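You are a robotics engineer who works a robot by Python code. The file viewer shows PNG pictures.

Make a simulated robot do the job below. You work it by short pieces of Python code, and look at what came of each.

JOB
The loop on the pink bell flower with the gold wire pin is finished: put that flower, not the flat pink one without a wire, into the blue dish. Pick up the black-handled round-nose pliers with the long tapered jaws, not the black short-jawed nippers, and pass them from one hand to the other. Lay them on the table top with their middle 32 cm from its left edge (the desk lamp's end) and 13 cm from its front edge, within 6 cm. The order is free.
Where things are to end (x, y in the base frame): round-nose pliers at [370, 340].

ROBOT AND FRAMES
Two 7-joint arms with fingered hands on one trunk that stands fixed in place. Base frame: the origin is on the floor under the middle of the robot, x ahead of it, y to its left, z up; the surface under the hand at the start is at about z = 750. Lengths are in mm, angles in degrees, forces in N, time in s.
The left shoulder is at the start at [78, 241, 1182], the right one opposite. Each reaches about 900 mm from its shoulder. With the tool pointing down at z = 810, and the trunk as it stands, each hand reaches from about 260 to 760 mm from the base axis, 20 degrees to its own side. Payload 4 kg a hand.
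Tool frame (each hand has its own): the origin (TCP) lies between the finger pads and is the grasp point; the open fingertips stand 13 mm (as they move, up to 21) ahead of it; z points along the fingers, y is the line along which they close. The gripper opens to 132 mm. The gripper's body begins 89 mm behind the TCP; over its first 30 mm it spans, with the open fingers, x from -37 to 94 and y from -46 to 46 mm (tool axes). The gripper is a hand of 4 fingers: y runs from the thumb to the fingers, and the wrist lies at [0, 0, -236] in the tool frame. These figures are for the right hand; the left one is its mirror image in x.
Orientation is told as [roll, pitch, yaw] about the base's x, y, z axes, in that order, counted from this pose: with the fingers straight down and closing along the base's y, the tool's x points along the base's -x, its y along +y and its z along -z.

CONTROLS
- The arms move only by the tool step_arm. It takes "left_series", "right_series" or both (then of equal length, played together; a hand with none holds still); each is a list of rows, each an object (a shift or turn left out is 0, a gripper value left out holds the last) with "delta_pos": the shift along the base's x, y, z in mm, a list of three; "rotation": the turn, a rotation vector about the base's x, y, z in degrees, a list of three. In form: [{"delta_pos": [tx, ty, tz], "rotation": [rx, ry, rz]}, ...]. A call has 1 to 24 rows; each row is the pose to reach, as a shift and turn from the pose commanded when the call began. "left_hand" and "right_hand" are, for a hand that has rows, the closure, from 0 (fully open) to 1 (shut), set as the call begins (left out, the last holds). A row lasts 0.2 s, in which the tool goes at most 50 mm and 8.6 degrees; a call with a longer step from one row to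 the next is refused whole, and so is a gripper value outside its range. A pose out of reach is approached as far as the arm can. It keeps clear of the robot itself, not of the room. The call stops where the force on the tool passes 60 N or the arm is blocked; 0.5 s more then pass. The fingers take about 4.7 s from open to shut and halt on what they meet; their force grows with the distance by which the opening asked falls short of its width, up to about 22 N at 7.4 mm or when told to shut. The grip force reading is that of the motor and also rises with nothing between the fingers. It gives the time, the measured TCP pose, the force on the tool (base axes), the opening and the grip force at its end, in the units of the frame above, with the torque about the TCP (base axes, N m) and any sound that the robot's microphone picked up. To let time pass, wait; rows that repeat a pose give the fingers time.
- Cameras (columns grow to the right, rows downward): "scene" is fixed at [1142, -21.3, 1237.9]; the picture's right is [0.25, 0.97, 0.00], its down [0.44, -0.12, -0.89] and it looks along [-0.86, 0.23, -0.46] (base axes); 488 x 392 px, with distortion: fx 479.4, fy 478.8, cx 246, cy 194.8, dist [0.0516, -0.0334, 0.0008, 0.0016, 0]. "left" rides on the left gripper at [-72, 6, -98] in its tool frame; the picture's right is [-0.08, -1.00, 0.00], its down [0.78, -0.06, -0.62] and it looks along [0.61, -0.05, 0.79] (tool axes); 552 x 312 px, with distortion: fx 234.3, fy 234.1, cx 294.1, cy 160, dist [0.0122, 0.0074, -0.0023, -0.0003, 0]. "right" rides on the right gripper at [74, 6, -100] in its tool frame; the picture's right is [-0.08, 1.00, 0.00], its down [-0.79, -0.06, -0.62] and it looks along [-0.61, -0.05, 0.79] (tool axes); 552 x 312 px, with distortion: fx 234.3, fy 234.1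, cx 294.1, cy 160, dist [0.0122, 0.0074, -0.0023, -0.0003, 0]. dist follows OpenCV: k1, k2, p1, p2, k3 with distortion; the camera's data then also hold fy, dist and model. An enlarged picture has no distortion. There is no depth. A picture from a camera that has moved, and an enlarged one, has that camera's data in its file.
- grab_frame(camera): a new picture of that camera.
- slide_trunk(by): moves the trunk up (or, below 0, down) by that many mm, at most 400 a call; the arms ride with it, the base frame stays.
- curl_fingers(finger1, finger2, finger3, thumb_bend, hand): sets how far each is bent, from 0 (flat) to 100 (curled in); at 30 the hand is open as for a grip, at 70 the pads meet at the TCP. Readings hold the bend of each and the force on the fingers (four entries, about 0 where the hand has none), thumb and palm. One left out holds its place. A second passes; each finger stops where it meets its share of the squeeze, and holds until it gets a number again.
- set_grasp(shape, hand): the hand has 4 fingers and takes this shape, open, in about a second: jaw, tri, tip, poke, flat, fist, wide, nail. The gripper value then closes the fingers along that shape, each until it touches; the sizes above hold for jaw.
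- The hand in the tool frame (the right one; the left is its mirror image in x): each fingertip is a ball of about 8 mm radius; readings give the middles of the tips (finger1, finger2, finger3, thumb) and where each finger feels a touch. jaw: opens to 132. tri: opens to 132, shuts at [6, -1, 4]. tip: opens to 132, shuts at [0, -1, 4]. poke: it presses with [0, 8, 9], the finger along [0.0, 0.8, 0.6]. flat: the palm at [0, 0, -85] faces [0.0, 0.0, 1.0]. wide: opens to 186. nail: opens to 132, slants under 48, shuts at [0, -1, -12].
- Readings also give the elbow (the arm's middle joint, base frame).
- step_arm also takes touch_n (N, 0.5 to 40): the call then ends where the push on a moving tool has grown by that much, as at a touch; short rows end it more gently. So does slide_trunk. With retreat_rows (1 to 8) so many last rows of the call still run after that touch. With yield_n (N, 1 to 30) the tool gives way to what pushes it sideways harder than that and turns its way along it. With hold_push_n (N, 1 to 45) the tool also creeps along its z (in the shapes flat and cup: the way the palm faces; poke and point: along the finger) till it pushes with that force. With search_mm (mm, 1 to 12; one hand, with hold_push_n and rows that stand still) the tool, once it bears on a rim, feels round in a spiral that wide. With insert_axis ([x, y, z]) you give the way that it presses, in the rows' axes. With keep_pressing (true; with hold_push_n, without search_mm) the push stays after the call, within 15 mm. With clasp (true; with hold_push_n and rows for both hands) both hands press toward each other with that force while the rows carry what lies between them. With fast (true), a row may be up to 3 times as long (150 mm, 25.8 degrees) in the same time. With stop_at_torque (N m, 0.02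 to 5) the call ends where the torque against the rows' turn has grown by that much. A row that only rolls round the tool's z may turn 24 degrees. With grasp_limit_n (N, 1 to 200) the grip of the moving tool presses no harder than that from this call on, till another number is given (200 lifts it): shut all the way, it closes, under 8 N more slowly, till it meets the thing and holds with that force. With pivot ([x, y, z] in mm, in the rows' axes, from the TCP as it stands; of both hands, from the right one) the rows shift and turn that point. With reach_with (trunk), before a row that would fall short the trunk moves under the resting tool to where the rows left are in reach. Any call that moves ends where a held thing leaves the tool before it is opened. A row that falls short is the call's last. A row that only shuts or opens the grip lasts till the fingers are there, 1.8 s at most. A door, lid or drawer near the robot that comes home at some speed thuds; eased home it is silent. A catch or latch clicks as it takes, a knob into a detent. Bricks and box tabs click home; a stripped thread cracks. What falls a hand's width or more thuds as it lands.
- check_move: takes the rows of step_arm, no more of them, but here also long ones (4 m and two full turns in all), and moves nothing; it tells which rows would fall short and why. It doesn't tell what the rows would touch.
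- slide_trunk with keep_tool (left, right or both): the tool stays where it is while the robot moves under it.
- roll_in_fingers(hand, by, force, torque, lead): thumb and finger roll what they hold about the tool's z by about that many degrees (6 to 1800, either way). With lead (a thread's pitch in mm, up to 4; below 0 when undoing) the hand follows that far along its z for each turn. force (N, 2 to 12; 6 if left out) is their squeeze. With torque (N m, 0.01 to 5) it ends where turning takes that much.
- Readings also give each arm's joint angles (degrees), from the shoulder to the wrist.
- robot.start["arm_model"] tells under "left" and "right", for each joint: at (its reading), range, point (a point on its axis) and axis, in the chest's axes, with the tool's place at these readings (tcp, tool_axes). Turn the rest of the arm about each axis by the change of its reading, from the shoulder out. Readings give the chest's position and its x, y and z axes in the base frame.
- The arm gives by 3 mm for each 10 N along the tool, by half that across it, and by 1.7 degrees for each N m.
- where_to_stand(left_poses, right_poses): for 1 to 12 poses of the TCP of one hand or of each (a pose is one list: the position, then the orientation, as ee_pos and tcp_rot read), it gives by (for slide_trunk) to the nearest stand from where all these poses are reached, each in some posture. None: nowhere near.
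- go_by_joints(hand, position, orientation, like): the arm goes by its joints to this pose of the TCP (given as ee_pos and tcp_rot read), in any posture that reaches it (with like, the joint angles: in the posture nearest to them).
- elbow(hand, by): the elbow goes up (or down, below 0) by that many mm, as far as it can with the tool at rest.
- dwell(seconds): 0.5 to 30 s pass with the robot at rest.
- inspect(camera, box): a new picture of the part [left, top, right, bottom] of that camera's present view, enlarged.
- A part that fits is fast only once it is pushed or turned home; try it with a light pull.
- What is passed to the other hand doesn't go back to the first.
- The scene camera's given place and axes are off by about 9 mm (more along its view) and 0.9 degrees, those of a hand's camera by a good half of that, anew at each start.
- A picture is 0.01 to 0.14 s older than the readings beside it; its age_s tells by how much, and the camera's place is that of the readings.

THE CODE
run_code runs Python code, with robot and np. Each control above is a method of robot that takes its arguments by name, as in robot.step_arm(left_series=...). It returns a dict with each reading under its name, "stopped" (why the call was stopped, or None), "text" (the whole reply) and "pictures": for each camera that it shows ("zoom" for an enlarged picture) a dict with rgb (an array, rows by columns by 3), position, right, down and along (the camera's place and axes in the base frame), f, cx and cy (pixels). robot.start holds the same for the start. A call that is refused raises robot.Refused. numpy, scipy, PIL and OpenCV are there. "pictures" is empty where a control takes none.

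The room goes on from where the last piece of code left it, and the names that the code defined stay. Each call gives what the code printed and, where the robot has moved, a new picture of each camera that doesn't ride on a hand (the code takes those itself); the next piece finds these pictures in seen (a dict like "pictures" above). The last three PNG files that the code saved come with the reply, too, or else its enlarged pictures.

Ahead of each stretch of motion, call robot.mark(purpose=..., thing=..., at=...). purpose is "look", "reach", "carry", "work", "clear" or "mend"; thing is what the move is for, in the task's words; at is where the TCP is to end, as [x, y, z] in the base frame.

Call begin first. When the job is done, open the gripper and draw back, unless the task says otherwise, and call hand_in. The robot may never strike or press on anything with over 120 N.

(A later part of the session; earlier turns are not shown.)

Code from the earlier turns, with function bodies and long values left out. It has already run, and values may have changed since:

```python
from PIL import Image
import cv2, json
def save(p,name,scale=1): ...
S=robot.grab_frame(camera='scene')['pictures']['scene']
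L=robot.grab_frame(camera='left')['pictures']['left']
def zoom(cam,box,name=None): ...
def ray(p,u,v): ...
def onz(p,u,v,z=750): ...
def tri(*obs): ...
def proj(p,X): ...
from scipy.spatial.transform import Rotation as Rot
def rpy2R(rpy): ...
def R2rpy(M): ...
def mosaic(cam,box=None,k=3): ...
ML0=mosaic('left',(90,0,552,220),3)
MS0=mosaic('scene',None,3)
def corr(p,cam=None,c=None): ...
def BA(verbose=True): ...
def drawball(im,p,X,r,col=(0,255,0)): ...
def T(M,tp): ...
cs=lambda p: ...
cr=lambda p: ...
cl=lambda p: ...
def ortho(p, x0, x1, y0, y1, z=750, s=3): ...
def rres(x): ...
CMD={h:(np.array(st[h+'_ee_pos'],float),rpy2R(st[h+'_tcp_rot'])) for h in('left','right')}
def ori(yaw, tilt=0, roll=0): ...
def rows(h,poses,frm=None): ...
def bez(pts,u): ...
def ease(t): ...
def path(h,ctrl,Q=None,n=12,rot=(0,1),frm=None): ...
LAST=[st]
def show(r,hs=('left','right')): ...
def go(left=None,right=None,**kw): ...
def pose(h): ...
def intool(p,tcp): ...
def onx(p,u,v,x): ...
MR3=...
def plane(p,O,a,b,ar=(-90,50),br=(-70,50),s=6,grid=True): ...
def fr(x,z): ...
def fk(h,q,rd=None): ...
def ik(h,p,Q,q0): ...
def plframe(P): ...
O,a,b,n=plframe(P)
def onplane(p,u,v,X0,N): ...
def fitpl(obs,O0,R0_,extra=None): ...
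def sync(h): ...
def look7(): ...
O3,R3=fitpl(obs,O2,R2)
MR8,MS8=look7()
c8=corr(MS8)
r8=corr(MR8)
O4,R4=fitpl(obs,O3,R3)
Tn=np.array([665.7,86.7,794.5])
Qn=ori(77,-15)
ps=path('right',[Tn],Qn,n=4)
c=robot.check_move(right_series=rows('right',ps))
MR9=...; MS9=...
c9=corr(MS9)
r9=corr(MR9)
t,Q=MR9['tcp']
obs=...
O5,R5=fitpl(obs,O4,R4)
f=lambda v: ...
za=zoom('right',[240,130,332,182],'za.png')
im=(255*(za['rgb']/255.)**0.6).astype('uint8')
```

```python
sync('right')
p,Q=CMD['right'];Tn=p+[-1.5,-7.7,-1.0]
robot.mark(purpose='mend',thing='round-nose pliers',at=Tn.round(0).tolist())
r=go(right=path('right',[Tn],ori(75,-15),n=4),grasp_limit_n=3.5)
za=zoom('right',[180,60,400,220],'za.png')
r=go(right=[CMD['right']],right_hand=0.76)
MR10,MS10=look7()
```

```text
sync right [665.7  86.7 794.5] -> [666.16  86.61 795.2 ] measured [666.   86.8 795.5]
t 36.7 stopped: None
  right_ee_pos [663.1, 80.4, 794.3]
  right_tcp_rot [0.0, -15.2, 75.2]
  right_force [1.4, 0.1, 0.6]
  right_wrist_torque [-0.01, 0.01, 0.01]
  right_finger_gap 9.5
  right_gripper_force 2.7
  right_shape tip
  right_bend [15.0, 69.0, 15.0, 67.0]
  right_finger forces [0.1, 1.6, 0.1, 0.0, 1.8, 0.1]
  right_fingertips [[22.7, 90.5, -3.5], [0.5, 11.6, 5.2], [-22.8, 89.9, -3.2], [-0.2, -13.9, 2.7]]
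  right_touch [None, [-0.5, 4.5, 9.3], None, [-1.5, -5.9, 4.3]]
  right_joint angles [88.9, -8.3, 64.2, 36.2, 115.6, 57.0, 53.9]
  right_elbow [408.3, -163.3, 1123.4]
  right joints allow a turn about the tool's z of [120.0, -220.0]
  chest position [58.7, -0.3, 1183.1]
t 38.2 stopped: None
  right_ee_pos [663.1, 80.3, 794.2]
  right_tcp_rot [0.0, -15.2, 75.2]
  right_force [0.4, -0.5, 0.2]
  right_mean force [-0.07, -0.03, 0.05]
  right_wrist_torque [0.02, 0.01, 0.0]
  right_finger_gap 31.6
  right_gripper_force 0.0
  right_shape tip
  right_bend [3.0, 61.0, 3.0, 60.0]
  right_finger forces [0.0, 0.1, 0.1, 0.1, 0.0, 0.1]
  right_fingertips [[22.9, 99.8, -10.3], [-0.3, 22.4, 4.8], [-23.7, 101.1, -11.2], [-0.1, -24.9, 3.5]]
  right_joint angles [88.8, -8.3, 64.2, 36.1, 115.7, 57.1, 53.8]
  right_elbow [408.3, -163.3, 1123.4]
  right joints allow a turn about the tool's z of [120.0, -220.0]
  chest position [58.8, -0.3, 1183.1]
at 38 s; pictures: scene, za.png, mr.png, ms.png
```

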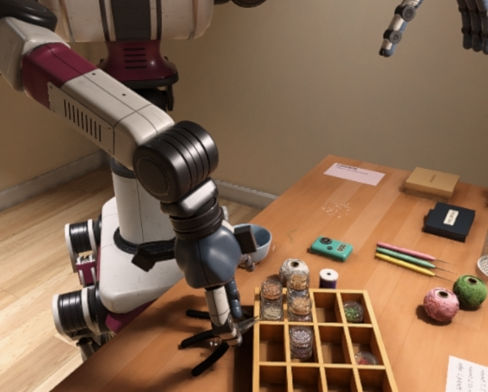

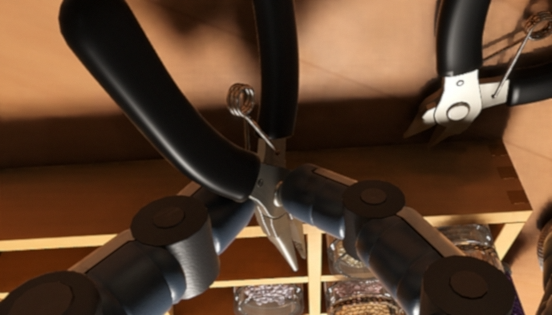

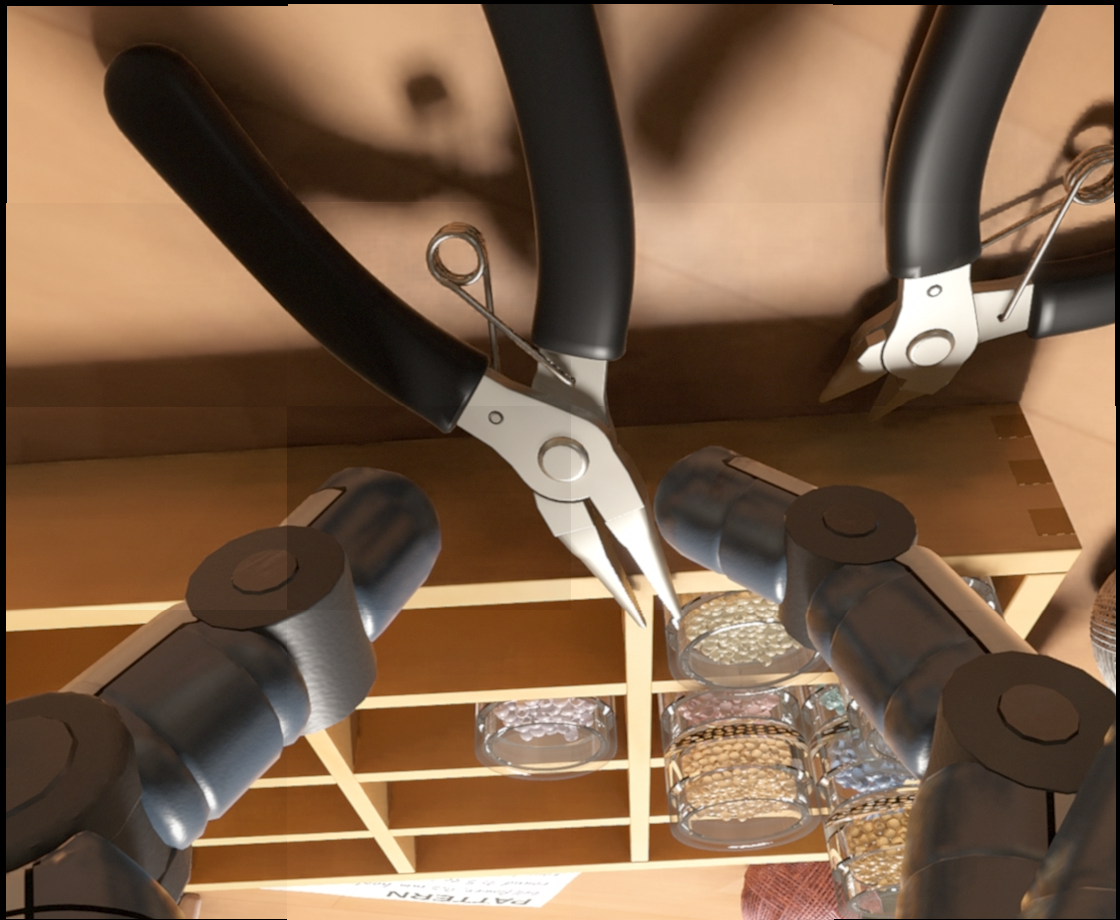

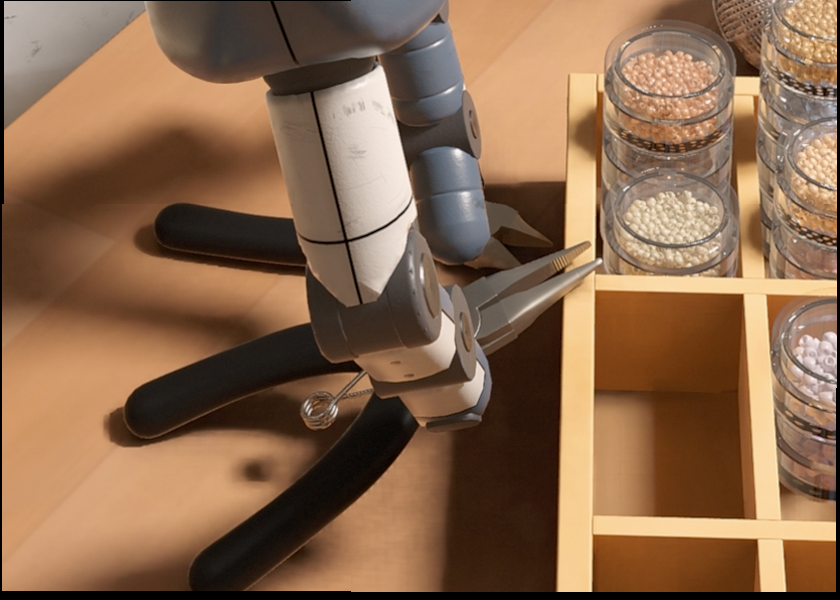

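```python
c10=corr(MS10);r10=corr(MR10);t,Q=MR10['tcp']
obs=[(c10,(599,261),(36.5,-3.2,0)),(c10,(587,244),(36.5,3.2,0)),(c10,(216,574),(-67,-25.9,0)),(c10,(150,414),(-67,25.9,0)),(c10,(320,410),(-33,0,0)),
     (r10,(643,624),(36.5,-3.2,0)),(r10,(677,620),(36.5,3.2,0)),(r10,(155,92),(-67,-25.9,0)),(r10,(457,255),(-33,0,0)),(r10,(564,461),(0,0,4.2))]
O6,R6=fitpl(obs,O,np.array([a,b,n]).T);print(O6,R6.T)
Qa=fr(-R6[:,0],-R6[:,2]);print('aligned rpy',R2rpy(Qa),'pivot in tool',Q.T@(O6-t))
print('handle ends',O6+R6@[-67,-25.9,0],O6+R6@[-67,25.9,0])
w0=np.array([586.3,127.7]);wn=np.array([-0.2694,-0.963])
walld=lambda X:(X[:2]-w0)@wn
print('pivot wall dist',walld(O6))
for yaw in (90,94,98):
    Qn=rpy2R([R2rpy(Qa)[0],-20,yaw]);Tn=O6+R6@[2,0,0]-Qn@[0,-0.8,4.0]
    print(yaw,Tn,'thumb',walld(Tn+Qn@[0,-25,3.5]),(Tn+Qn@[0,-25,3.5]),'idle1',Tn+Qn@[23,90,-3],'idle3',Tn+Qn@[-23,90,-3],'cam',Tn+Qn@[94,0,-89])
    print(robot.check_move(right_series=rows('right',[(Tn,Qn)]))['text'].split('\n')[0])
Image.fromarray(plane(r10,O6,R6[:,0],R6[:,1],ar=(-40,50),br=(-30,30),s=10)).save('p1.png')
im=(255*(MR10['rgb']/255.)**0.6).astype('uint8')
for tp,rr in (([0,22.4,5.0],7.8),([0,-24.9,3.5],9.2)):drawball(im,r10,t+Q@tp,rr)
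Image.fromarray(im[300:750,250:900]).save('a.png')
im=(255*(MS10['rgb']/255.)**0.6).astype('uint8')
for tp,rr in (([0,22.4,5.0],7.8),([0,-24.9,3.5],9.2)):drawball(im,c10,t+Q@tp,rr)
Image.fromarray(im[100:500,300:700]).resize((800,800)).save('b.png')
```

```text
fit residuals mm [ 0.1  0.1  0.3 -0.  -0.4  0.5  0.2 -0.3 -0.2  0.4  0.3  0.7  0.4 -0.4
 -0.4 -0.1  0.4 -0.3  0.   0.5]
[661.02  81.05 777.24] [[-0.13  0.93  0.34]
 [-0.99 -0.13 -0.02]
 [ 0.02 -0.34  0.94]]
aligned rpy [ -1.38 -19.94  97.91] pivot in tool [ 4.26  2.2  16.42]
handle ends [695.36  22.02 754.97] [644.01  15.32 753.79]
pivot wall dist 24.792680202777387
90 [659.86  81.55 781.66] thumb 16.911764272749462 [684.94  82.54 778.94] idle1 [569.82  59.66 774.57] idle3 [569.82 102.88 790.3 ] cam [657.72 -37.21 833.12]
every row is in reach
94 [659.96  81.49 781.66] thumb 15.295434535736943 [684.91  84.23 778.94] idle1 [571.66  53.37 774.57] idle3 [568.65  96.49 790.3 ] cam [666.1  -37.13 833.12]
every row is in reach
98 [660.06  81.44 781.66] thumb 13.716977509325977 [684.76  85.91 778.94] idle1 [573.94  47.23 774.57] idle3 [567.92  90.03 790.3 ] cam [674.46 -36.46 833.12]
every row is in reach
at 38 s; pictures: scene, p1.png, a.png, b.png
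```

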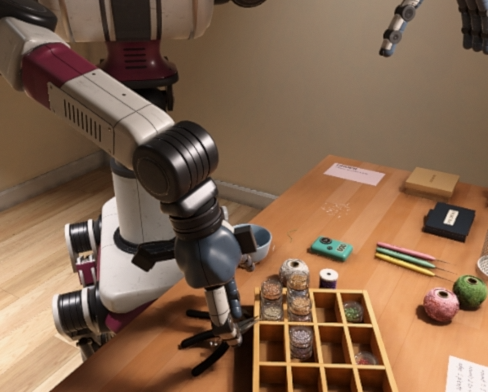

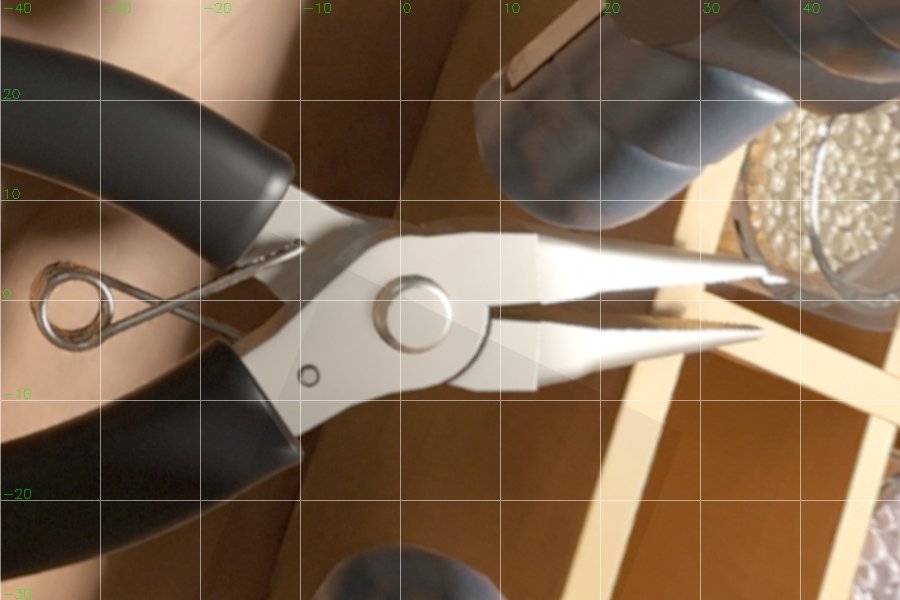

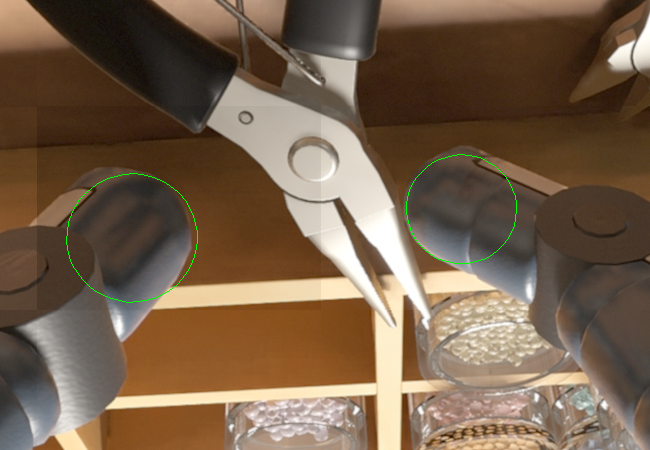

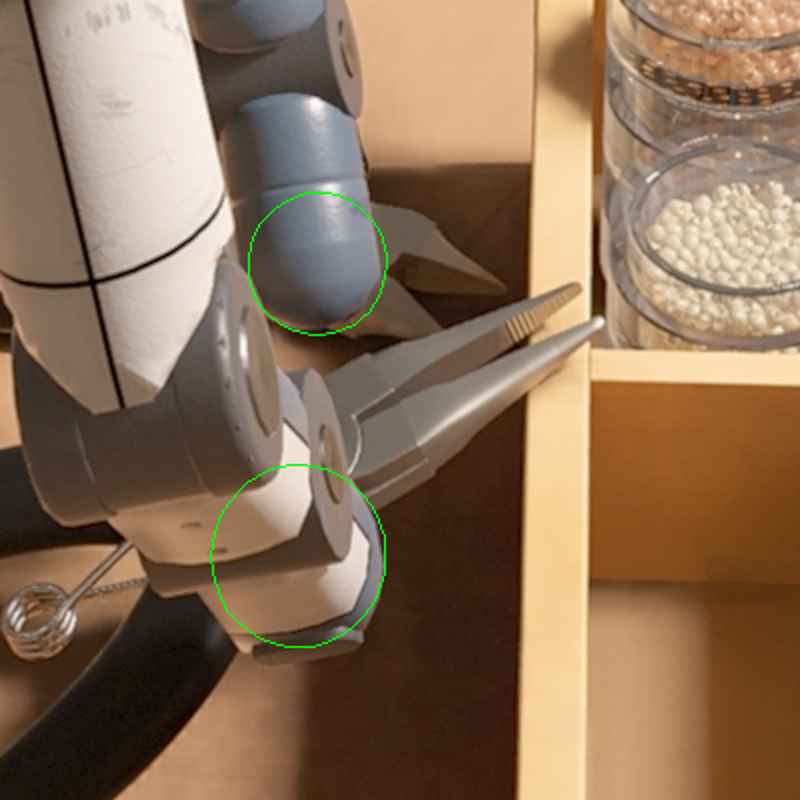

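```python
sync('right')
Qn=rpy2R([-1.0,-20,97]);Tn=O6+R6@[1.5,-0.5,0]-Qn@[0,-0.8,4.0]
ps=path('right',[(CMD['right'][0]+Tn)/2+[0,0,3],Tn],Qn,n=7,rot=(0,0.85))
c=robot.check_move(right_series=rows('right',ps));print(c['text'])
if c['text'].startswith('every row'):
    robot.mark(purpose='mend',thing='round-nose pliers',at=Tn.round(0).tolist())
    r=go(right=ps)
    t,Q=pose('right');e=Q.T@(O6-t);print('pivot in tool',e)
    if abs(e[0]-1.5)<2 and abs(e[2]-4)<1.1 and max(r['right_finger forces'])<0.5:
        r=go(right=[CMD['right']],right_hand=1.0,grasp_limit_n=7)
    MR11,MS11=look7()
```

```text
sync right [664.58  79.01 794.35] -> [664.06  78.71 793.98] measured [663.1  80.3 794.2]
every row is in reach
right fingertips at the last pose, as now bent (base frame): [[565.0, 44.0, 782.0], [638.0, 80.0, 777.0], [559.0, 87.0, 798.0], [686.0, 85.0, 779.0]]
t 39.9 stopped: None
  right_ee_pos [660.7, 80.4, 781.1]
  right_tcp_rot [-0.9, -20.3, 97.1]
  right_force [-0.8, -0.5, -0.7]
  right_wrist_torque [0.0, 0.0, -0.02]
  right_finger_gap 31.6
  right_gripper_force 0.1
  right_shape tip
  right_bend [3.0, 61.0, 1.0, 60.0]
  right_finger forces [0.1, 0.0, 0.1, 0.0, 0.0, 0.0]
  right_fingertips [[22.9, 99.8, -10.3], [-0.3, 22.4, 4.8], [-22.4, 102.2, -11.9], [-0.1, -24.9, 3.5]]
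  right_joint angles [82.5, -12.5, 72.0, 19.4, 119.6, 64.0, 18.0]
  right_elbow [393.7, -141.8, 1092.6]
  right joints allow a turn about the tool's z of [150.0, -190.0]
  chest position [58.8, -0.4, 1183.1]
pivot in tool [ 0.77 -0.34  3.84]
t 41.6 stopped: None
  right_ee_pos [661.0, 80.4, 781.2]
  right_tcp_rot [-0.9, -20.2, 97.1]
  right_force [0.0, -0.6, -0.1]
  right_mean force [-0.18, -0.12, 0.07]
  right_wrist_torque [0.04, -0.04, -0.02]
  right_finger_gap 11.3
  right_gripper_force 7.6
  right_shape tip
  right_bend [9.0, 68.0, 8.0, 66.0]
  right_finger forces [0.0, 6.2, 0.0, 0.0, 6.3, 0.0]
  right_fingertips [[23.2, 94.8, -6.0], [0.2, 11.7, 5.0], [-23.3, 95.8, -5.5], [0.0, -16.0, 2.5]]
  right_touch [None, [-0.3, 7.1, 5.3], None, [1.1, -9.7, 4.0]]
  right_joint angles [82.6, -12.5, 72.0, 19.5, 119.6, 64.0, 18.2]
  right_elbow [393.7, -141.8, 1092.6]
  right joints allow a turn about the tool's z of [150.0, -190.0]
  chest position [58.8, -0.3, 1183.1]
at 42 s; pictures: scene, mr.png, ms.png
```

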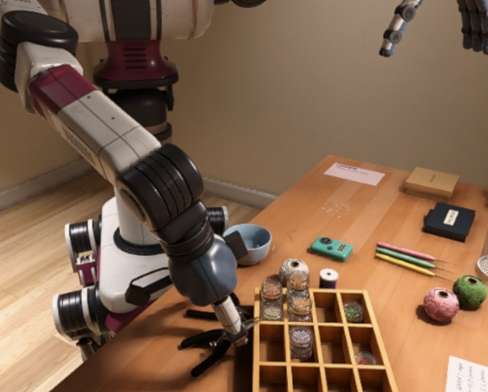

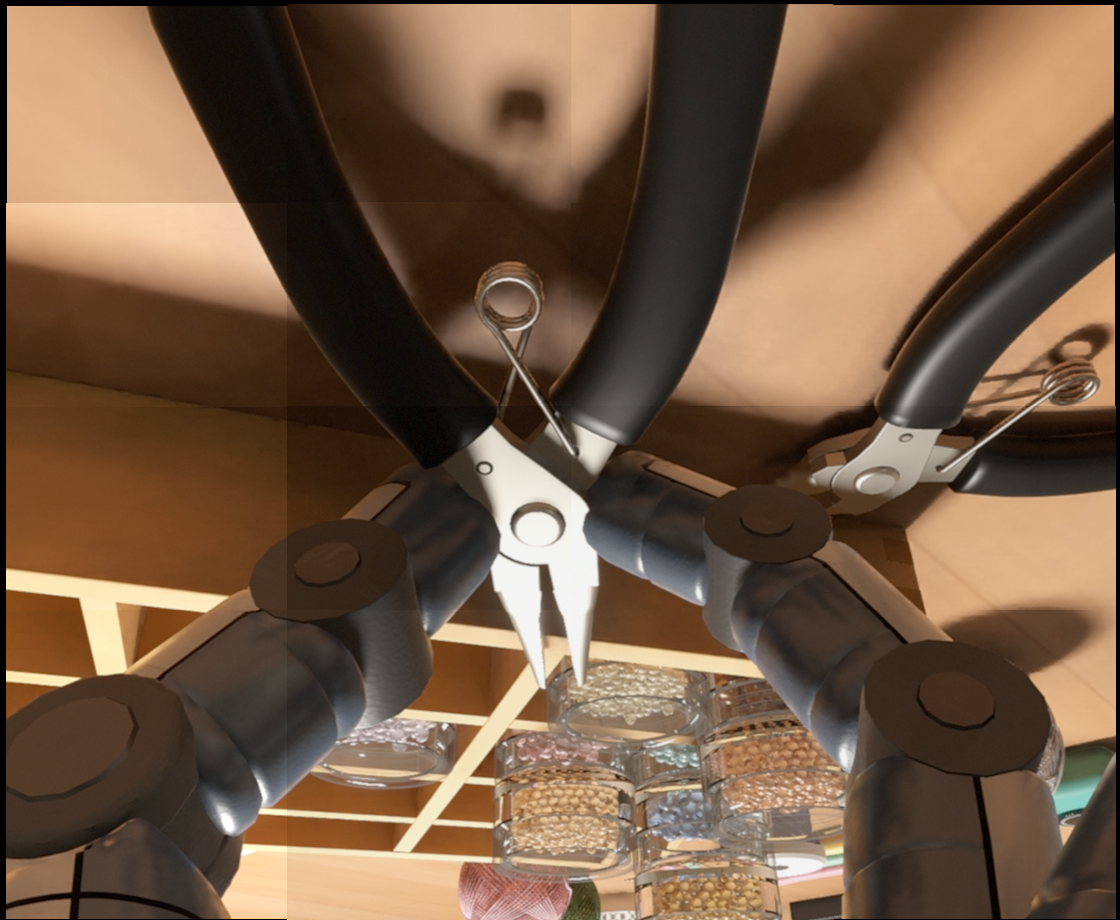

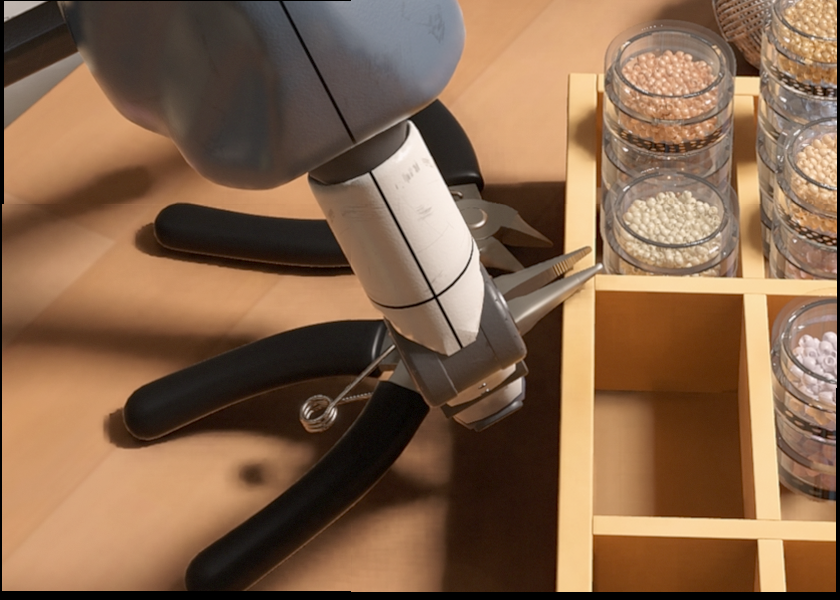

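```python
sync('right')
p,Q=CMD['right'];Tn=p+[-2,-14,42];Qn=ori(95,-42)
ps=path('right',[p+[0,-2,20],Tn],Qn,n=7,rot=(0.1,1))
c=robot.check_move(right_series=rows('right',ps));print(c['text'])
if c['text'].startswith('every row'):
    robot.mark(purpose='carry',thing='round-nose pliers',at=Tn.round(0).tolist())
    r=go(right=ps)
    MR12,MS12=look7()
```

```text
sync right [660.62  81.05 781.5 ] -> [660.98  80.76 781.83] measured [661.   80.4 781.2]
every row is in reach
right fingertips at the last pose, as now bent (base frame): [[566.0, 37.0, 813.0], [647.0, 69.0, 820.0], [562.0, 71.0, 844.0], [675.0, 70.0, 821.0]]
t 43.4 stopped: None
  right_ee_pos [659.8, 67.0, 824.1]
  right_tcp_rot [0.3, -42.2, 95.0]
  right_force [0.3, -1.5, -0.2]
  right_wrist_torque [0.0, 0.01, 0.01]
  right_finger_gap 11.3
  right_gripper_force 7.1
  right_shape tip
  right_bend [27.0, 68.0, 25.0, 66.0]
  right_finger forces [0.1, 5.9, 0.0, 0.0, 6.1, 0.1]
  right_fingertips [[23.4, 77.2, 5.1], [0.2, 11.7, 5.0], [-23.3, 79.1, 4.2], [0.0, -16.0, 2.5]]
  right_touch [None, [0.4, 6.6, 5.8], None, [-0.6, -8.9, 4.4]]
  right_joint angles [81.3, 5.7, 84.1, 40.3, 128.8, 57.8, 12.4]
  right_elbow [410.3, -242.8, 1087.8]
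  right joints allow a turn about the tool's z of [170.0, -190.0]
  chest position [58.8, -0.4, 1183.1]
at 43 s; pictures: scene, mr.png, ms.png
```

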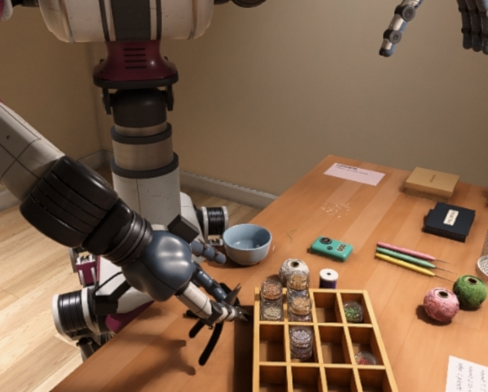

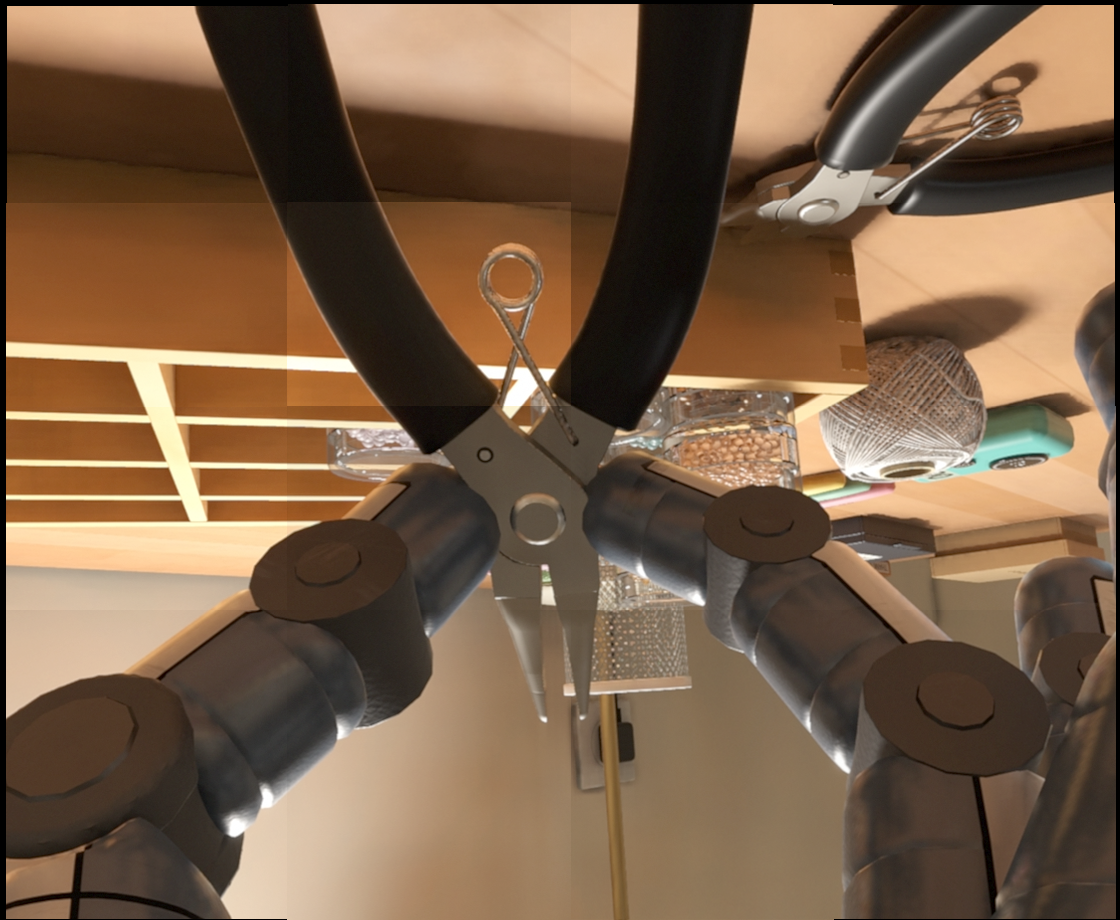

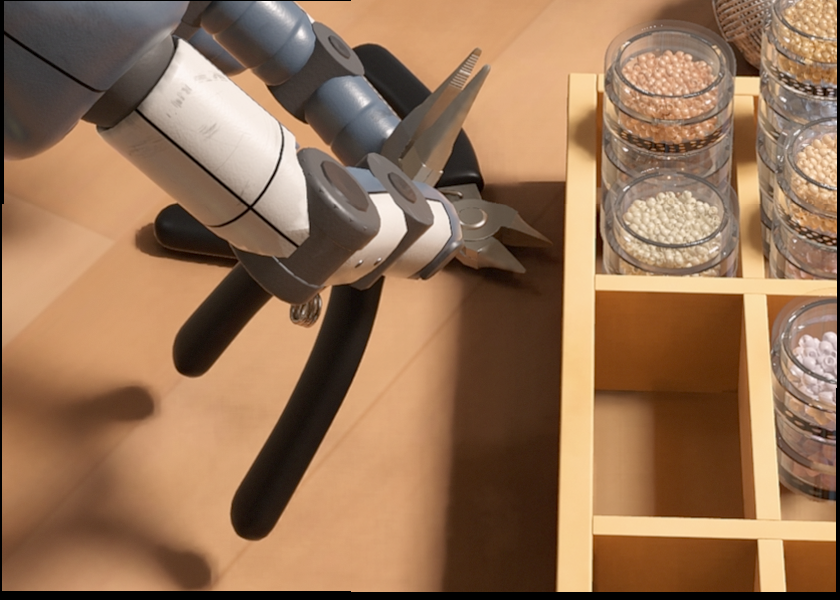

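```python
c12=corr(MS12);r12=corr(MR12);t,Q=MR12['tcp']
obs=[(c12,(487,67),(36.5,-3.2,0)),(c12,(477,51),(36.5,3.2,0)),(c12,(254,514),(-67,-25.9,0)),(c12,(194,354),(-67,25.9,0)),(c12,(306,310),(-33,0,0)),
     (r12,(544,719),(36.5,-3.2,0)),(r12,(581,719),(36.5,3.2,0)),(r12,(511,276),(-33,0,0)),(r12,(537,520),(0,0,4.2))]
O7,R7=fitpl(obs,t,R6);print(O7,R7.T)
print('pivot in tool',Q.T@(O7-t),'axes in tool',(Q.T@R7).T,'slope',np.degrees(np.arcsin(R7[2,0])))
f=lambda v:R7.T@(t+Q@np.array(v)-O7)
print('balls',f([0,11.7,5]),f([0,-16,3]))
print('handle ends',O7+R7@[-67,-25.9,0],O7+R7@[-67,25.9,0])
A=mosaic('right',None,2);save(A,'mr.png')
print('lamp pole',tri((corr(MR3),710,600),(r12,617,850)))
print('pen cup',onz(corr(MS0),1425,805,750))
```

```text
fit residuals mm [-0.2 -0.  -0.2 -0.3  0.  -0.2  0.2 -0.6  0.1  0.  -0.2 -0.1  0.3 -0.6
 -0.7 -0.4 -0.3  0.3]
[659.69  68.16 819.4 ] [[-0.07  0.58  0.81]
 [-0.99 -0.1  -0.02]
 [ 0.07 -0.81  0.59]]
pivot in tool [ 2.3  -0.01  4.26] axes in tool [[-0.98  0.02 -0.21]
 [ 0.02  1.    0.01]
 [ 0.21  0.   -0.98]] slope 54.1566666136963
balls [ 2.36 11.67 -1.14] [  2.16 -16.04   0.69]
handle ends [690.28  31.81 765.52] [638.75  26.63 764.65]
lamp pole (array([576.5, 491. , 876.5]), [73.7, 73.7])
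pen cup [584.31 512.63 750.  ]
at 43 s; pictures: mr.png
```

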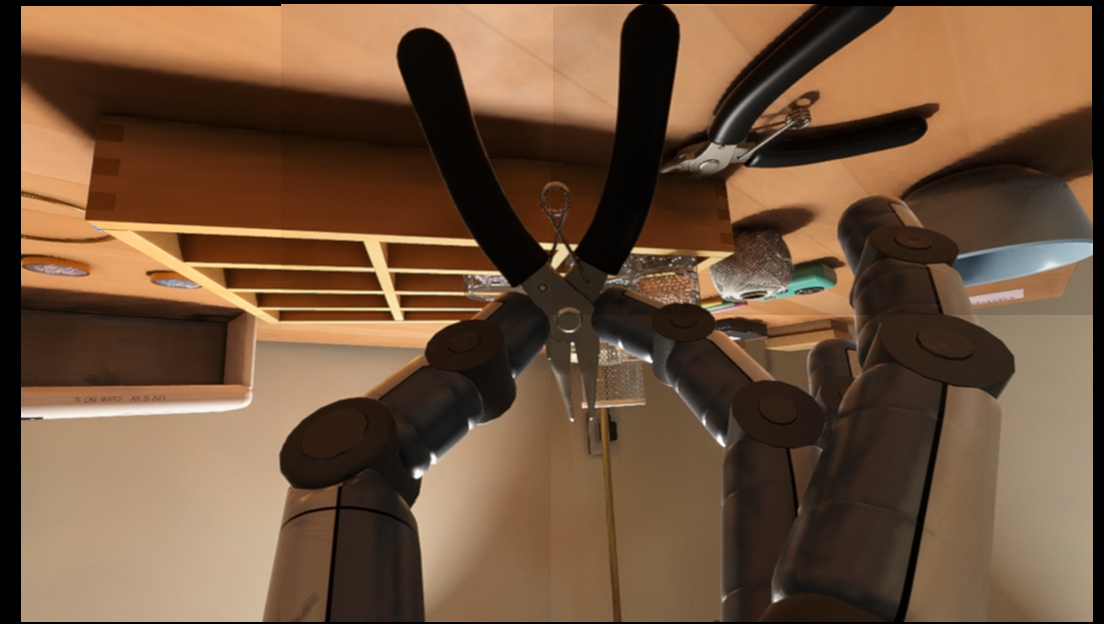

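```python
sync('right');sync('left')
PL_t=Q.T@(O7-t);PL_R=Q.T@R7
def leftgrasp(Op,Rp,a0=-45.5,skew=4,roll=2.5,zp=3.8,yc=0):
    aa,bb,nn=Rp.T
    QL=fr(-aa,nn)   # left comes from the side opposite to the right hand
    QL=QL@Rot.from_euler('z',skew,degrees=True).as_matrix()@Rot.from_euler('x',-roll,degrees=True).as_matrix()
    return Op+a0*aa-QL@[0,yc,zp],QL
def simik(h,ps):
    q=np.array(LAST[0][h+'_joint angles']);out=[]
    for p,Q_ in ps:
        q,e=ik(h,p,Q_,q);out.append((q,e,fk(h,q)[2]))
    return out
for H,yaw in (([410,260,910],105),([420,240,920],110),([440,200,930],105)):
    H=np.array(H,float);QH=ori(yaw,-78)
    GL,QL=leftgrasp(H+QH@PL_t,QH@PL_R);preL=GL-45*QL[:,2]
    pr=path('right',[[655,60,905],[560,110,H[2]+25],H],QH,n=24,rot=(0,0.7))
    pl=path('left',[[430,400,1000],preL-50*QL[:,2]+[0,0,15],preL],QL,n=24,rot=(0,0.95))
    c=robot.check_move(right_series=rows('right',pr),left_series=rows('left',pl));print(H,yaw,GL,c['text'].split('\n')[0])
    print(' left y in pliers frame',(QH@PL_R).T@QL[:,1])
    for h,ps in(('right',pr),('left',pl)):
        o=simik(h,ps[3::4])
        for q,e,pts in o[1::2]:print('  ',h,q.round(0),round(e,1),'elbow',pts[3].round(0),'wrist',pts[5].round(0))
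```

```text
sync right [658.99  66.58 823.52] -> [659.35  66.57 823.67] measured [659.8  67.  824.1]
sync left [ 488.2  425.2 1100.4] -> [ 487.02  425.2  1100.57] measured [ 488.3  425.1 1100.4]
[410. 260. 910.] 105 [408.91 267.44 861.36] every row is in reach
 left y in pliers frame [ 0.07 -1.   -0.04]
   right [ 78.  11.  94.  44. 138.  63.   2.] 0.0 elbow [ 404. -275. 1074.] wrist [ 675. -126.  998.]
   right [ 67.  15. 100.  73. 143.  48.   2.] 0.0 elbow [ 377. -304. 1020.] wrist [571. -58. 968.]
   right [ 66.   9.  91.  85. 137.  28.   9.] 0.0 elbow [ 376. -263. 1009.] wrist [470.  37. 959.]
   left [170.  20. -33. 122.  35. -35.   6.] 0.0 elbow [ 192.  372. 1479.] wrist [ 369.  474. 1235.]
   left [162.  76. -33. 109.  31. -52. -59.] 0.0 elbow [ 128.  578. 1229.] wrist [289. 545. 956.]
   left [170. 111. -20.  92.  -9. -67. -43.] 0.0 elbow [  70.  558. 1048.] wrist [326. 536. 860.]
[420. 240. 920.] 110 [418.27 247.31 871.36] every row is in reach
 left y in pliers frame [ 0.07 -1.   -0.04]
   right [ 78.   8.  94.  39. 138.  67.  -0.] 0.0 elbow [ 406. -259. 1076.] wrist [ 684. -124. 1000.]
   right [ 69.  13. 100.  67. 144.  56.  -1.] 0.0 elbow [ 384. -293. 1030.] wrist [595. -60. 977.]
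   right [ 67.  10.  94.  81. 139.  38.   7.] 0.0 elbow [ 379. -268. 1014.] wrist [499.  23. 969.]
   left [170.  18. -33. 123.  39. -33.   4.] 0.0 elbow [ 193.  362. 1482.] wrist [ 367.  465. 1237.]
   left [162.  74. -35. 116.  42. -47. -69.] 0.0 elbow [ 135.  575. 1244.] wrist [277. 518. 966.]
   left [170. 105. -27. 100.   3. -57. -52.] 0.0 elbow [  76.  569. 1075.] wrist [312. 508. 870.]
[440. 200. 930.] 105 [438.91 207.44 881.36] every row is in reach
 left y in pliers frame [ 0.07 -1.   -0.04]
   right [ 78.  11.  94.  44. 138.  63.   3.] 0.0 elbow [ 405. -276. 1075.] wrist [ 676. -127. 1001.]
   right [ 69.  18. 101.  74. 144.  50.   2.] 0.0 elbow [ 378. -321. 1031.] wrist [584. -83. 985.]
   right [ 68.  17.  94.  88. 139.  34.   9.] 0.0 elbow [ 375. -313. 1021.] wrist [500. -23. 979.]
   left [170.  19. -32. 122.  36. -34.   7.] 0.0 elbow [ 193.  367. 1481.] wrist [ 374.  464. 1238.]
   left [153.  75. -19. 116.  35. -43. -60.] 0.0 elbow [ 144.  575. 1230.] wrist [314. 495. 973.]
   left [170. 132.  -0. 100. -39. -65. -16.] 1.5 elbow [ 44. 497. 953.] wrist [353. 476. 881.]
at 43 s; pictures: scene
```

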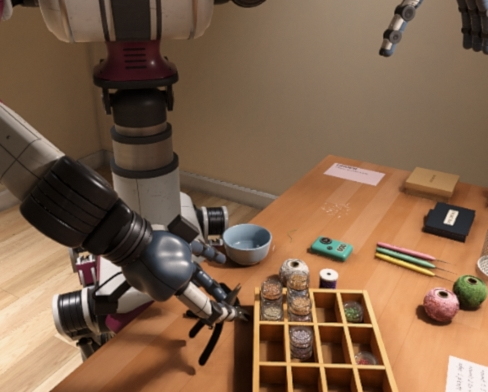

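```python
cL=corr(L,'left')
w1=onz(cL,100,110,0);w2=onz(cL,341,272,0);w3=onz(cL,552,165,0);print(w1,w2,w3)
d=(w2-w1)[:2];d/=np.linalg.norm(d);nw=np.array([-d[1],d[0]])
for X in ([70,558],[128,578],[52,472]):print('wall dist',(np.array(X)-w1[:2])@nw)
print('lamp base edge',onz(corr(ML0),75,36,752))
z=zoom('right',[200,160,552,312],'z.png')
```

```text
[ -97.91 1462.54    0.  ] [-1818.28  -227.57     0.  ] [ -300.05 -1316.23     0.  ]
wall dist 762.9243132160957
wall dist 789.303962449571
wall dist 811.6581495370808
lamp base edge [503.24 725.14 752.  ]
at 43 s; pictures: z.png
```

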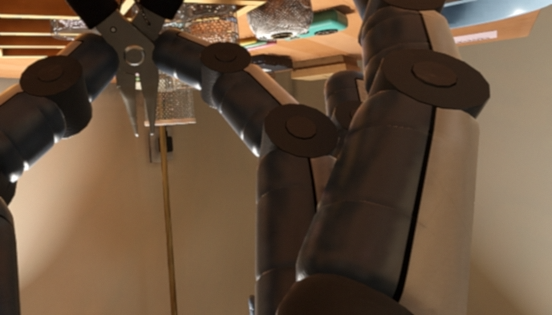

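```python
H=np.array([420,245,920.]);QH=ori(107,-78)
GL,QL=leftgrasp(H+QH@PL_t,QH@PL_R);preL=GL-42*QL[:,2]
pr=path('right',[[655,60,905],[560,110,H[2]+25],H],QH,n=24,rot=(0,0.7))
pl=path('left',[[430,400,1000],preL-50*QL[:,2]+[0,0,15],preL],QL,n=24,rot=(0,0.95))
c=robot.check_move(right_series=rows('right',pr),left_series=rows('left',pl));print(c['text'])
if c['text'].startswith('every row'):
    robot.mark(purpose='carry',thing='round-nose pliers, to pass them to the left hand',at=H.tolist())
    r=go(right=pr,left=pl,left_hand=0.41)
    def look3():
        A=mosaic('right',(150,0,430,260),3);A['tcp']=pose('right')
        B=mosaic('left',(130,52,460,312),3);B['tcp']=pose('left')
        u,v=proj(cs(S),pose('right')[0]);C=mosaic('scene',(int(u-60),int(v-45),int(u+90),int(v+75)),6)
        for M,nm in((A,'mr.png'),(B,'ml.png'),(C,'ms.png')):Image.fromarray((255*(M['rgb']/255.)**0.75).astype('uint8')).save(nm)
        return A,B,C
    MR13,ML13,MS13=look3()
```

```text
every row is in reach
left fingertips at the last pose, as now bent (base frame): [[474.0, 311.0, 901.0], [476.0, 311.0, 878.0], [478.0, 312.0, 856.0], [334.0, 263.0, 865.0]]
right fingertips at the last pose, as now bent (base frame): [[346.0, 221.0, 896.0], [407.0, 246.0, 919.0], [342.0, 230.0, 941.0], [434.0, 252.0, 919.0]]
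t 48.6 stopped: None
  left_ee_pos [403.3, 292.5, 871.7]
  left_tcp_rot [93.0, -84.9, -163.5]
  left_force [-0.4, 0.4, 0.5]
  left_wrist_torque [-0.03, 0.0, 0.01]
  left_finger_gap 76.9
  left_gripper_force 0.1
  left_shape jaw
  left_bend [47.0, 47.0, 47.0, 47.0]
  left_finger forces [0.0, 0.0, 0.0, 0.0, 0.1, 0.0]
  left_fingertips [[-23.1, 45.8, 4.8], [0.2, 45.6, 4.7], [23.5, 46.9, 5.4], [-1.0, -48.8, 4.6]]
  left_joint angles [102.8, 67.8, 15.2, 97.4, 41.5, -72.5, -82.4]
  left_elbow [218.3, 555.8, 1170.4]
  right_ee_pos [420.0, 245.3, 919.8]
  right_tcp_rot [-1.0, -78.2, 108.0]
  right_force [-0.1, -1.5, -0.3]
  right_wrist_torque [0.02, 0.02, 0.01]
  right_finger_gap 11.3
  right_gripper_force 6.6
  right_shape tip
  right_bend [27.0, 68.0, 25.0, 66.0]
  right_finger forces [0.1, 6.2, 0.0, 0.0, 6.3, 0.0]
  right_fingertips [[23.4, 77.2, 5.1], [0.2, 11.7, 5.0], [-23.3, 79.1, 4.2], [0.0, -16.0, 2.5]]
  right_touch [None, [0.1, 6.9, 4.9], None, [-0.3, -8.8, 4.0]]
  right_joint angles [65.5, 10.1, 94.4, 84.0, 134.9, 33.5, 10.1]
  right_elbow [374.5, -271.2, 1006.7]
  left joints allow a turn about the tool's z of [100.0, -270.0]
  right joints allow a turn about the tool's z of [180.0, -190.0]
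  chest position [58.8, -0.2, 1183.0]
at 49 s; pictures: scene, mr.png, ml.png, ms.png
```

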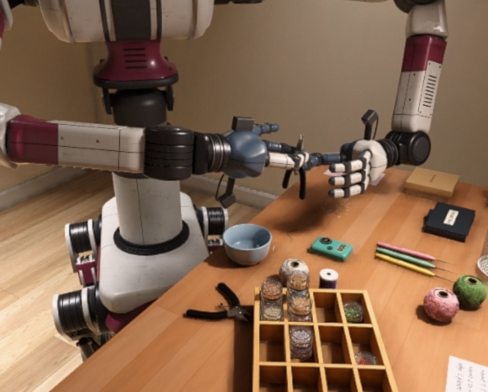

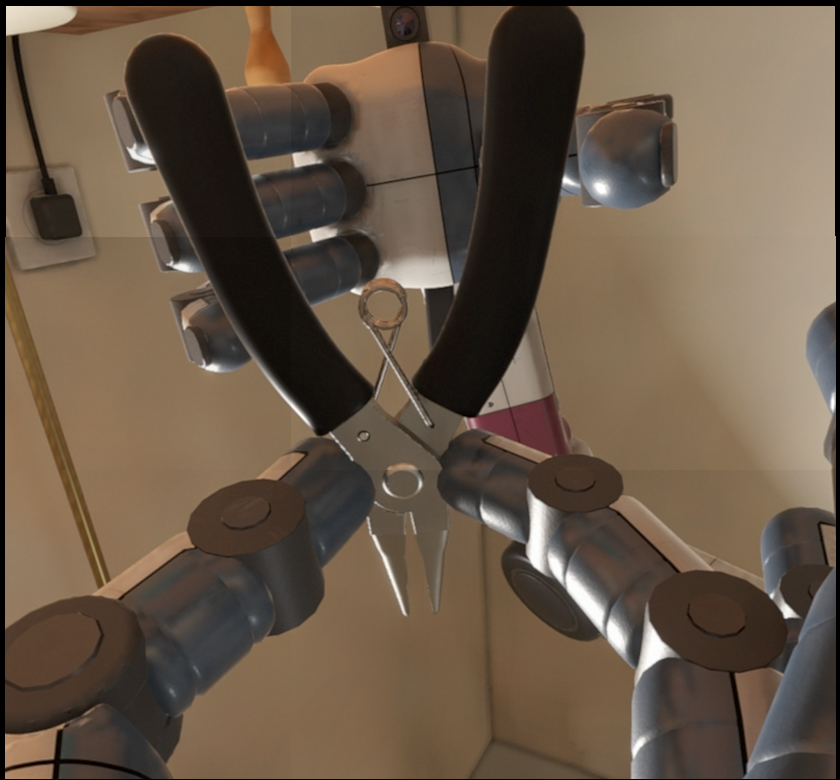

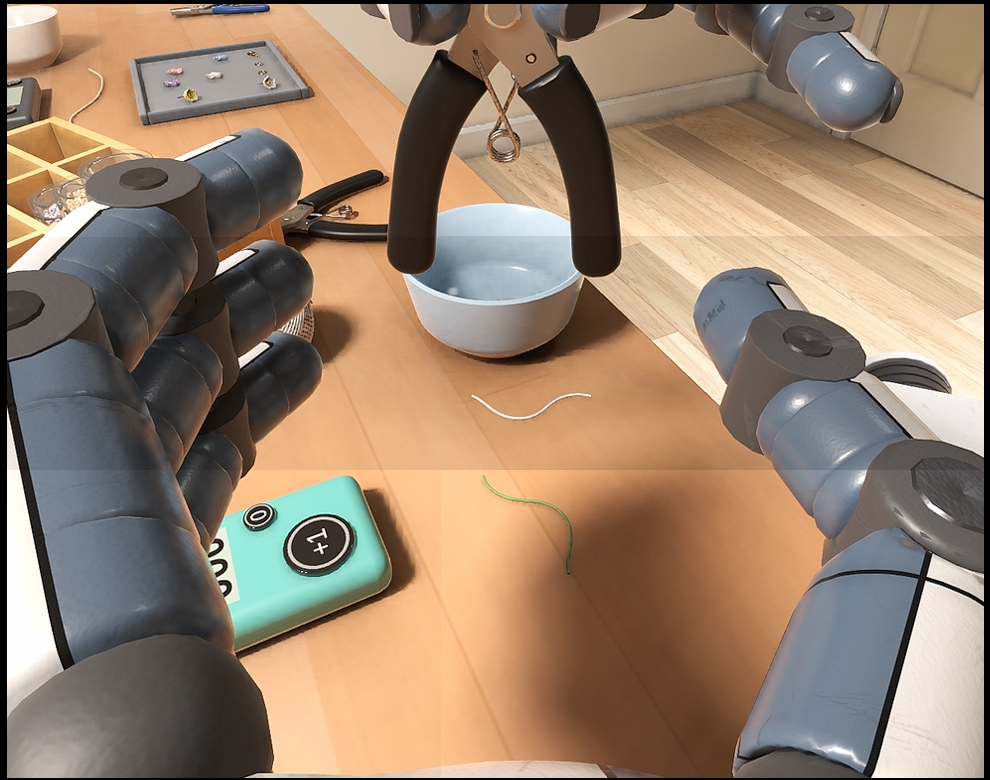

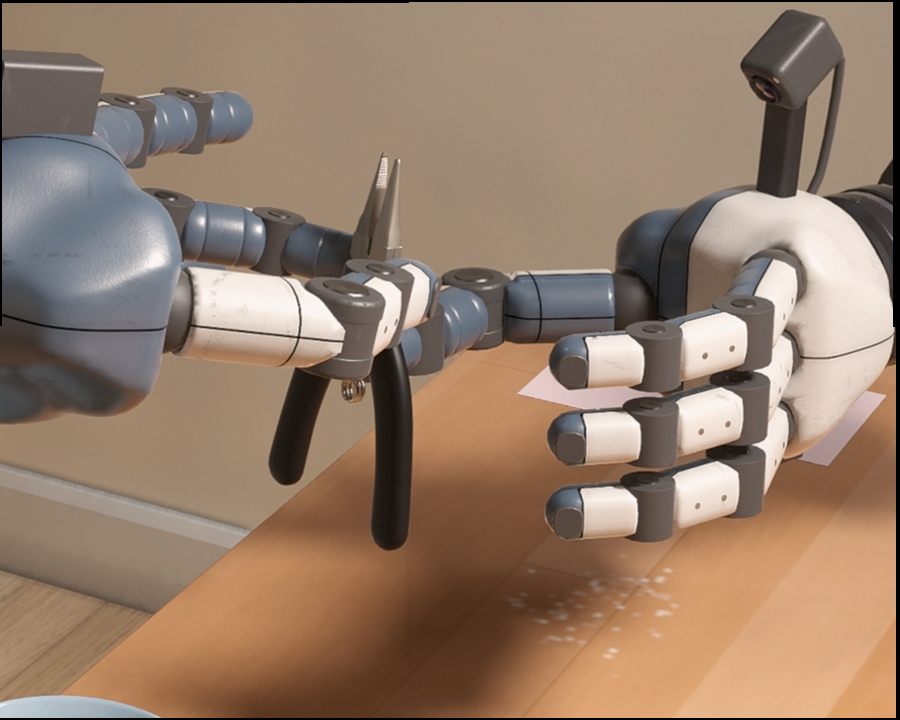

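```python
cS=corr(MS13);cR=corr(MR13);cLL=corr(ML13);t,Q=MR13['tcp'];tl,Ql=ML13['tcp']
obs=[(cS,(398,161),(36.5,-3.2,0)),(cS,(384,155),(36.5,3.2,0)),(cS,(390,528),(-67,-25.9,0)),(cS,(286,464),(-67,25.9,0)),(cS,(353,388),(-33,0,0)),
     (cR,(406,613),(36.5,-3.2,0)),(cR,(436,611),(36.5,3.2,0)),(cR,(383,303),(-33,0,0)),(cR,(403,481),(0,0,4.2)),(cR,(169,75),(-67,-25.9,0)),(cR,(538,45),(-67,25.9,0)),
     (cLL,(411,254),(-67,-25.9,0)),(cLL,(596,257),(-67,25.9,0)),(cLL,(504,145),(-33,0,0)),(cLL,(503,12),(0,0,-4.2))]
O8,R8=fitpl(obs,t+Q@PL_t,Q@PL_R);print(O8,R8.T,'predicted',t+Q@PL_t,(Q@PL_R).T)
print('in left tool: grip pt',Ql.T@(O8-45.5*R8[:,0]-tl),'axes',(Ql.T@R8).T)
for nm,o in (('hA',[(cS,390,528),(cR,169,75),(cLL,411,254)]),('hB',[(cS,286,464),(cR,538,45),(cLL,596,257)]),('spr',[(cS,353,388),(cR,383,303),(cLL,504,145)]),
   ('Lthumb',[(cR,626,158),(cLL,745,316)]),('Lf1',[(cS,577,361),(cR,222,338),(cLL,252,177)]),('Lf2',[(cS,574,436),(cLL,272,280)]),('Lf3',[(cS,572,510),(cLL,286,368)])):
    X,e=tri(*o);print(nm,Ql.T@(X-tl),e)
```

```text
fit residuals mm [ 0.2 -1.1  0.2 -1.2 -0.8  0.4 -1.3  0.1 -0.3 -0.2 -0.   0.6 -0.2  0.6
 -0.5  1.1 -0.3  1.7 -1.3  1.7  0.4  0.6 -0.2  1.6  0.6  1.5  0.   2.3
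  0.2  2.8]
[419.24 248.68 917.4 ] [[-0.06  0.14  0.99]
 [-0.95 -0.3  -0.01]
 [ 0.29 -0.94  0.15]] predicted [418.94 248.85 916.68] [[-0.02 -0.01  1.  ]
 [-0.96 -0.29 -0.03]
 [ 0.29 -0.96 -0.  ]]
in left tool: grip pt [-0.41  0.84 53.61] axes [[-0.99  0.08 -0.15]
 [-0.07 -1.   -0.04]
 [-0.15 -0.02  0.99]]
hA [22.52 24.34 57.35] [0.9, 1.7, 1.7]
hB [ 18.43 -25.92  55.95] [0.9, 1.0, 1.1]
spr [-13.04   1.85  52.07] [0.8, 1.5, 1.9]
Lthumb [  0.14 -47.31   7.81] [1.2, 1.2]
Lf1 [-23.62  47.73   7.51] [0.7, 1.5, 1.8]
Lf2 [-1.33 48.78  9.65] [0.7, 0.7]
Lf3 [21.72 48.35  9.16] [0.6, 0.6]
at 49 s; pictures: none, as the robot has not moved
```

```python
LT=[([-23,46.1,5.0],7.8),([0,46.1,5.0],7.8),([23,46.1,5.0],7.8),([0,-48.8,4.2],9.2)]
RT=[([23,77.2,4.9],7.8),([0,11.7,5.0],7.8),([-23,79.1,4.2],7.8),([0,-16,3.0],9.2)]
for M,nm in((MR13,'a.png'),(ML13,'b.png'),(MS13,'c.png')):
    k=1.5;im=cv2.resize((255*(M['rgb']/255.)**0.65).astype('uint8'),None,fx=k,fy=k,interpolation=cv2.INTER_CUBIC)
    p=corr(M);p.update(f=p['f']*k,cx=p['cx']*k,cy=p['cy']*k)
    for tp,rr in LT:drawball(im,p,tl+Ql@tp,rr)
    for tp,rr in RT:drawball(im,p,t+Q@tp,rr,(255,255,0))
    for m in([-67,-25.9,0],[-67,25.9,0]):drawball(im,p,O8+R8@m,5.5,(255,0,0))
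    Image.fromarray(im).save(nm)
print(intool(ML13,ML13['tcp'])['position'],intool(ML0,ML0['tcp'])['position'],intool(MR13,MR13['tcp'])['position'])
print(CMD['left'][0],tl);print(Rot.from_matrix(CMD['left'][1]@Ql.T).as_rotvec(degrees=True))
```

```text
[-73.52   5.84 -97.18] [-70.4   4.7 -97.9] [  73.3     6.73 -101.12]
[404.82 292.05 871.17] [403.3 292.5 871.7]
[ 0.07 -0.16 -0.26]
at 49 s; pictures: a.png, b.png, c.png
```

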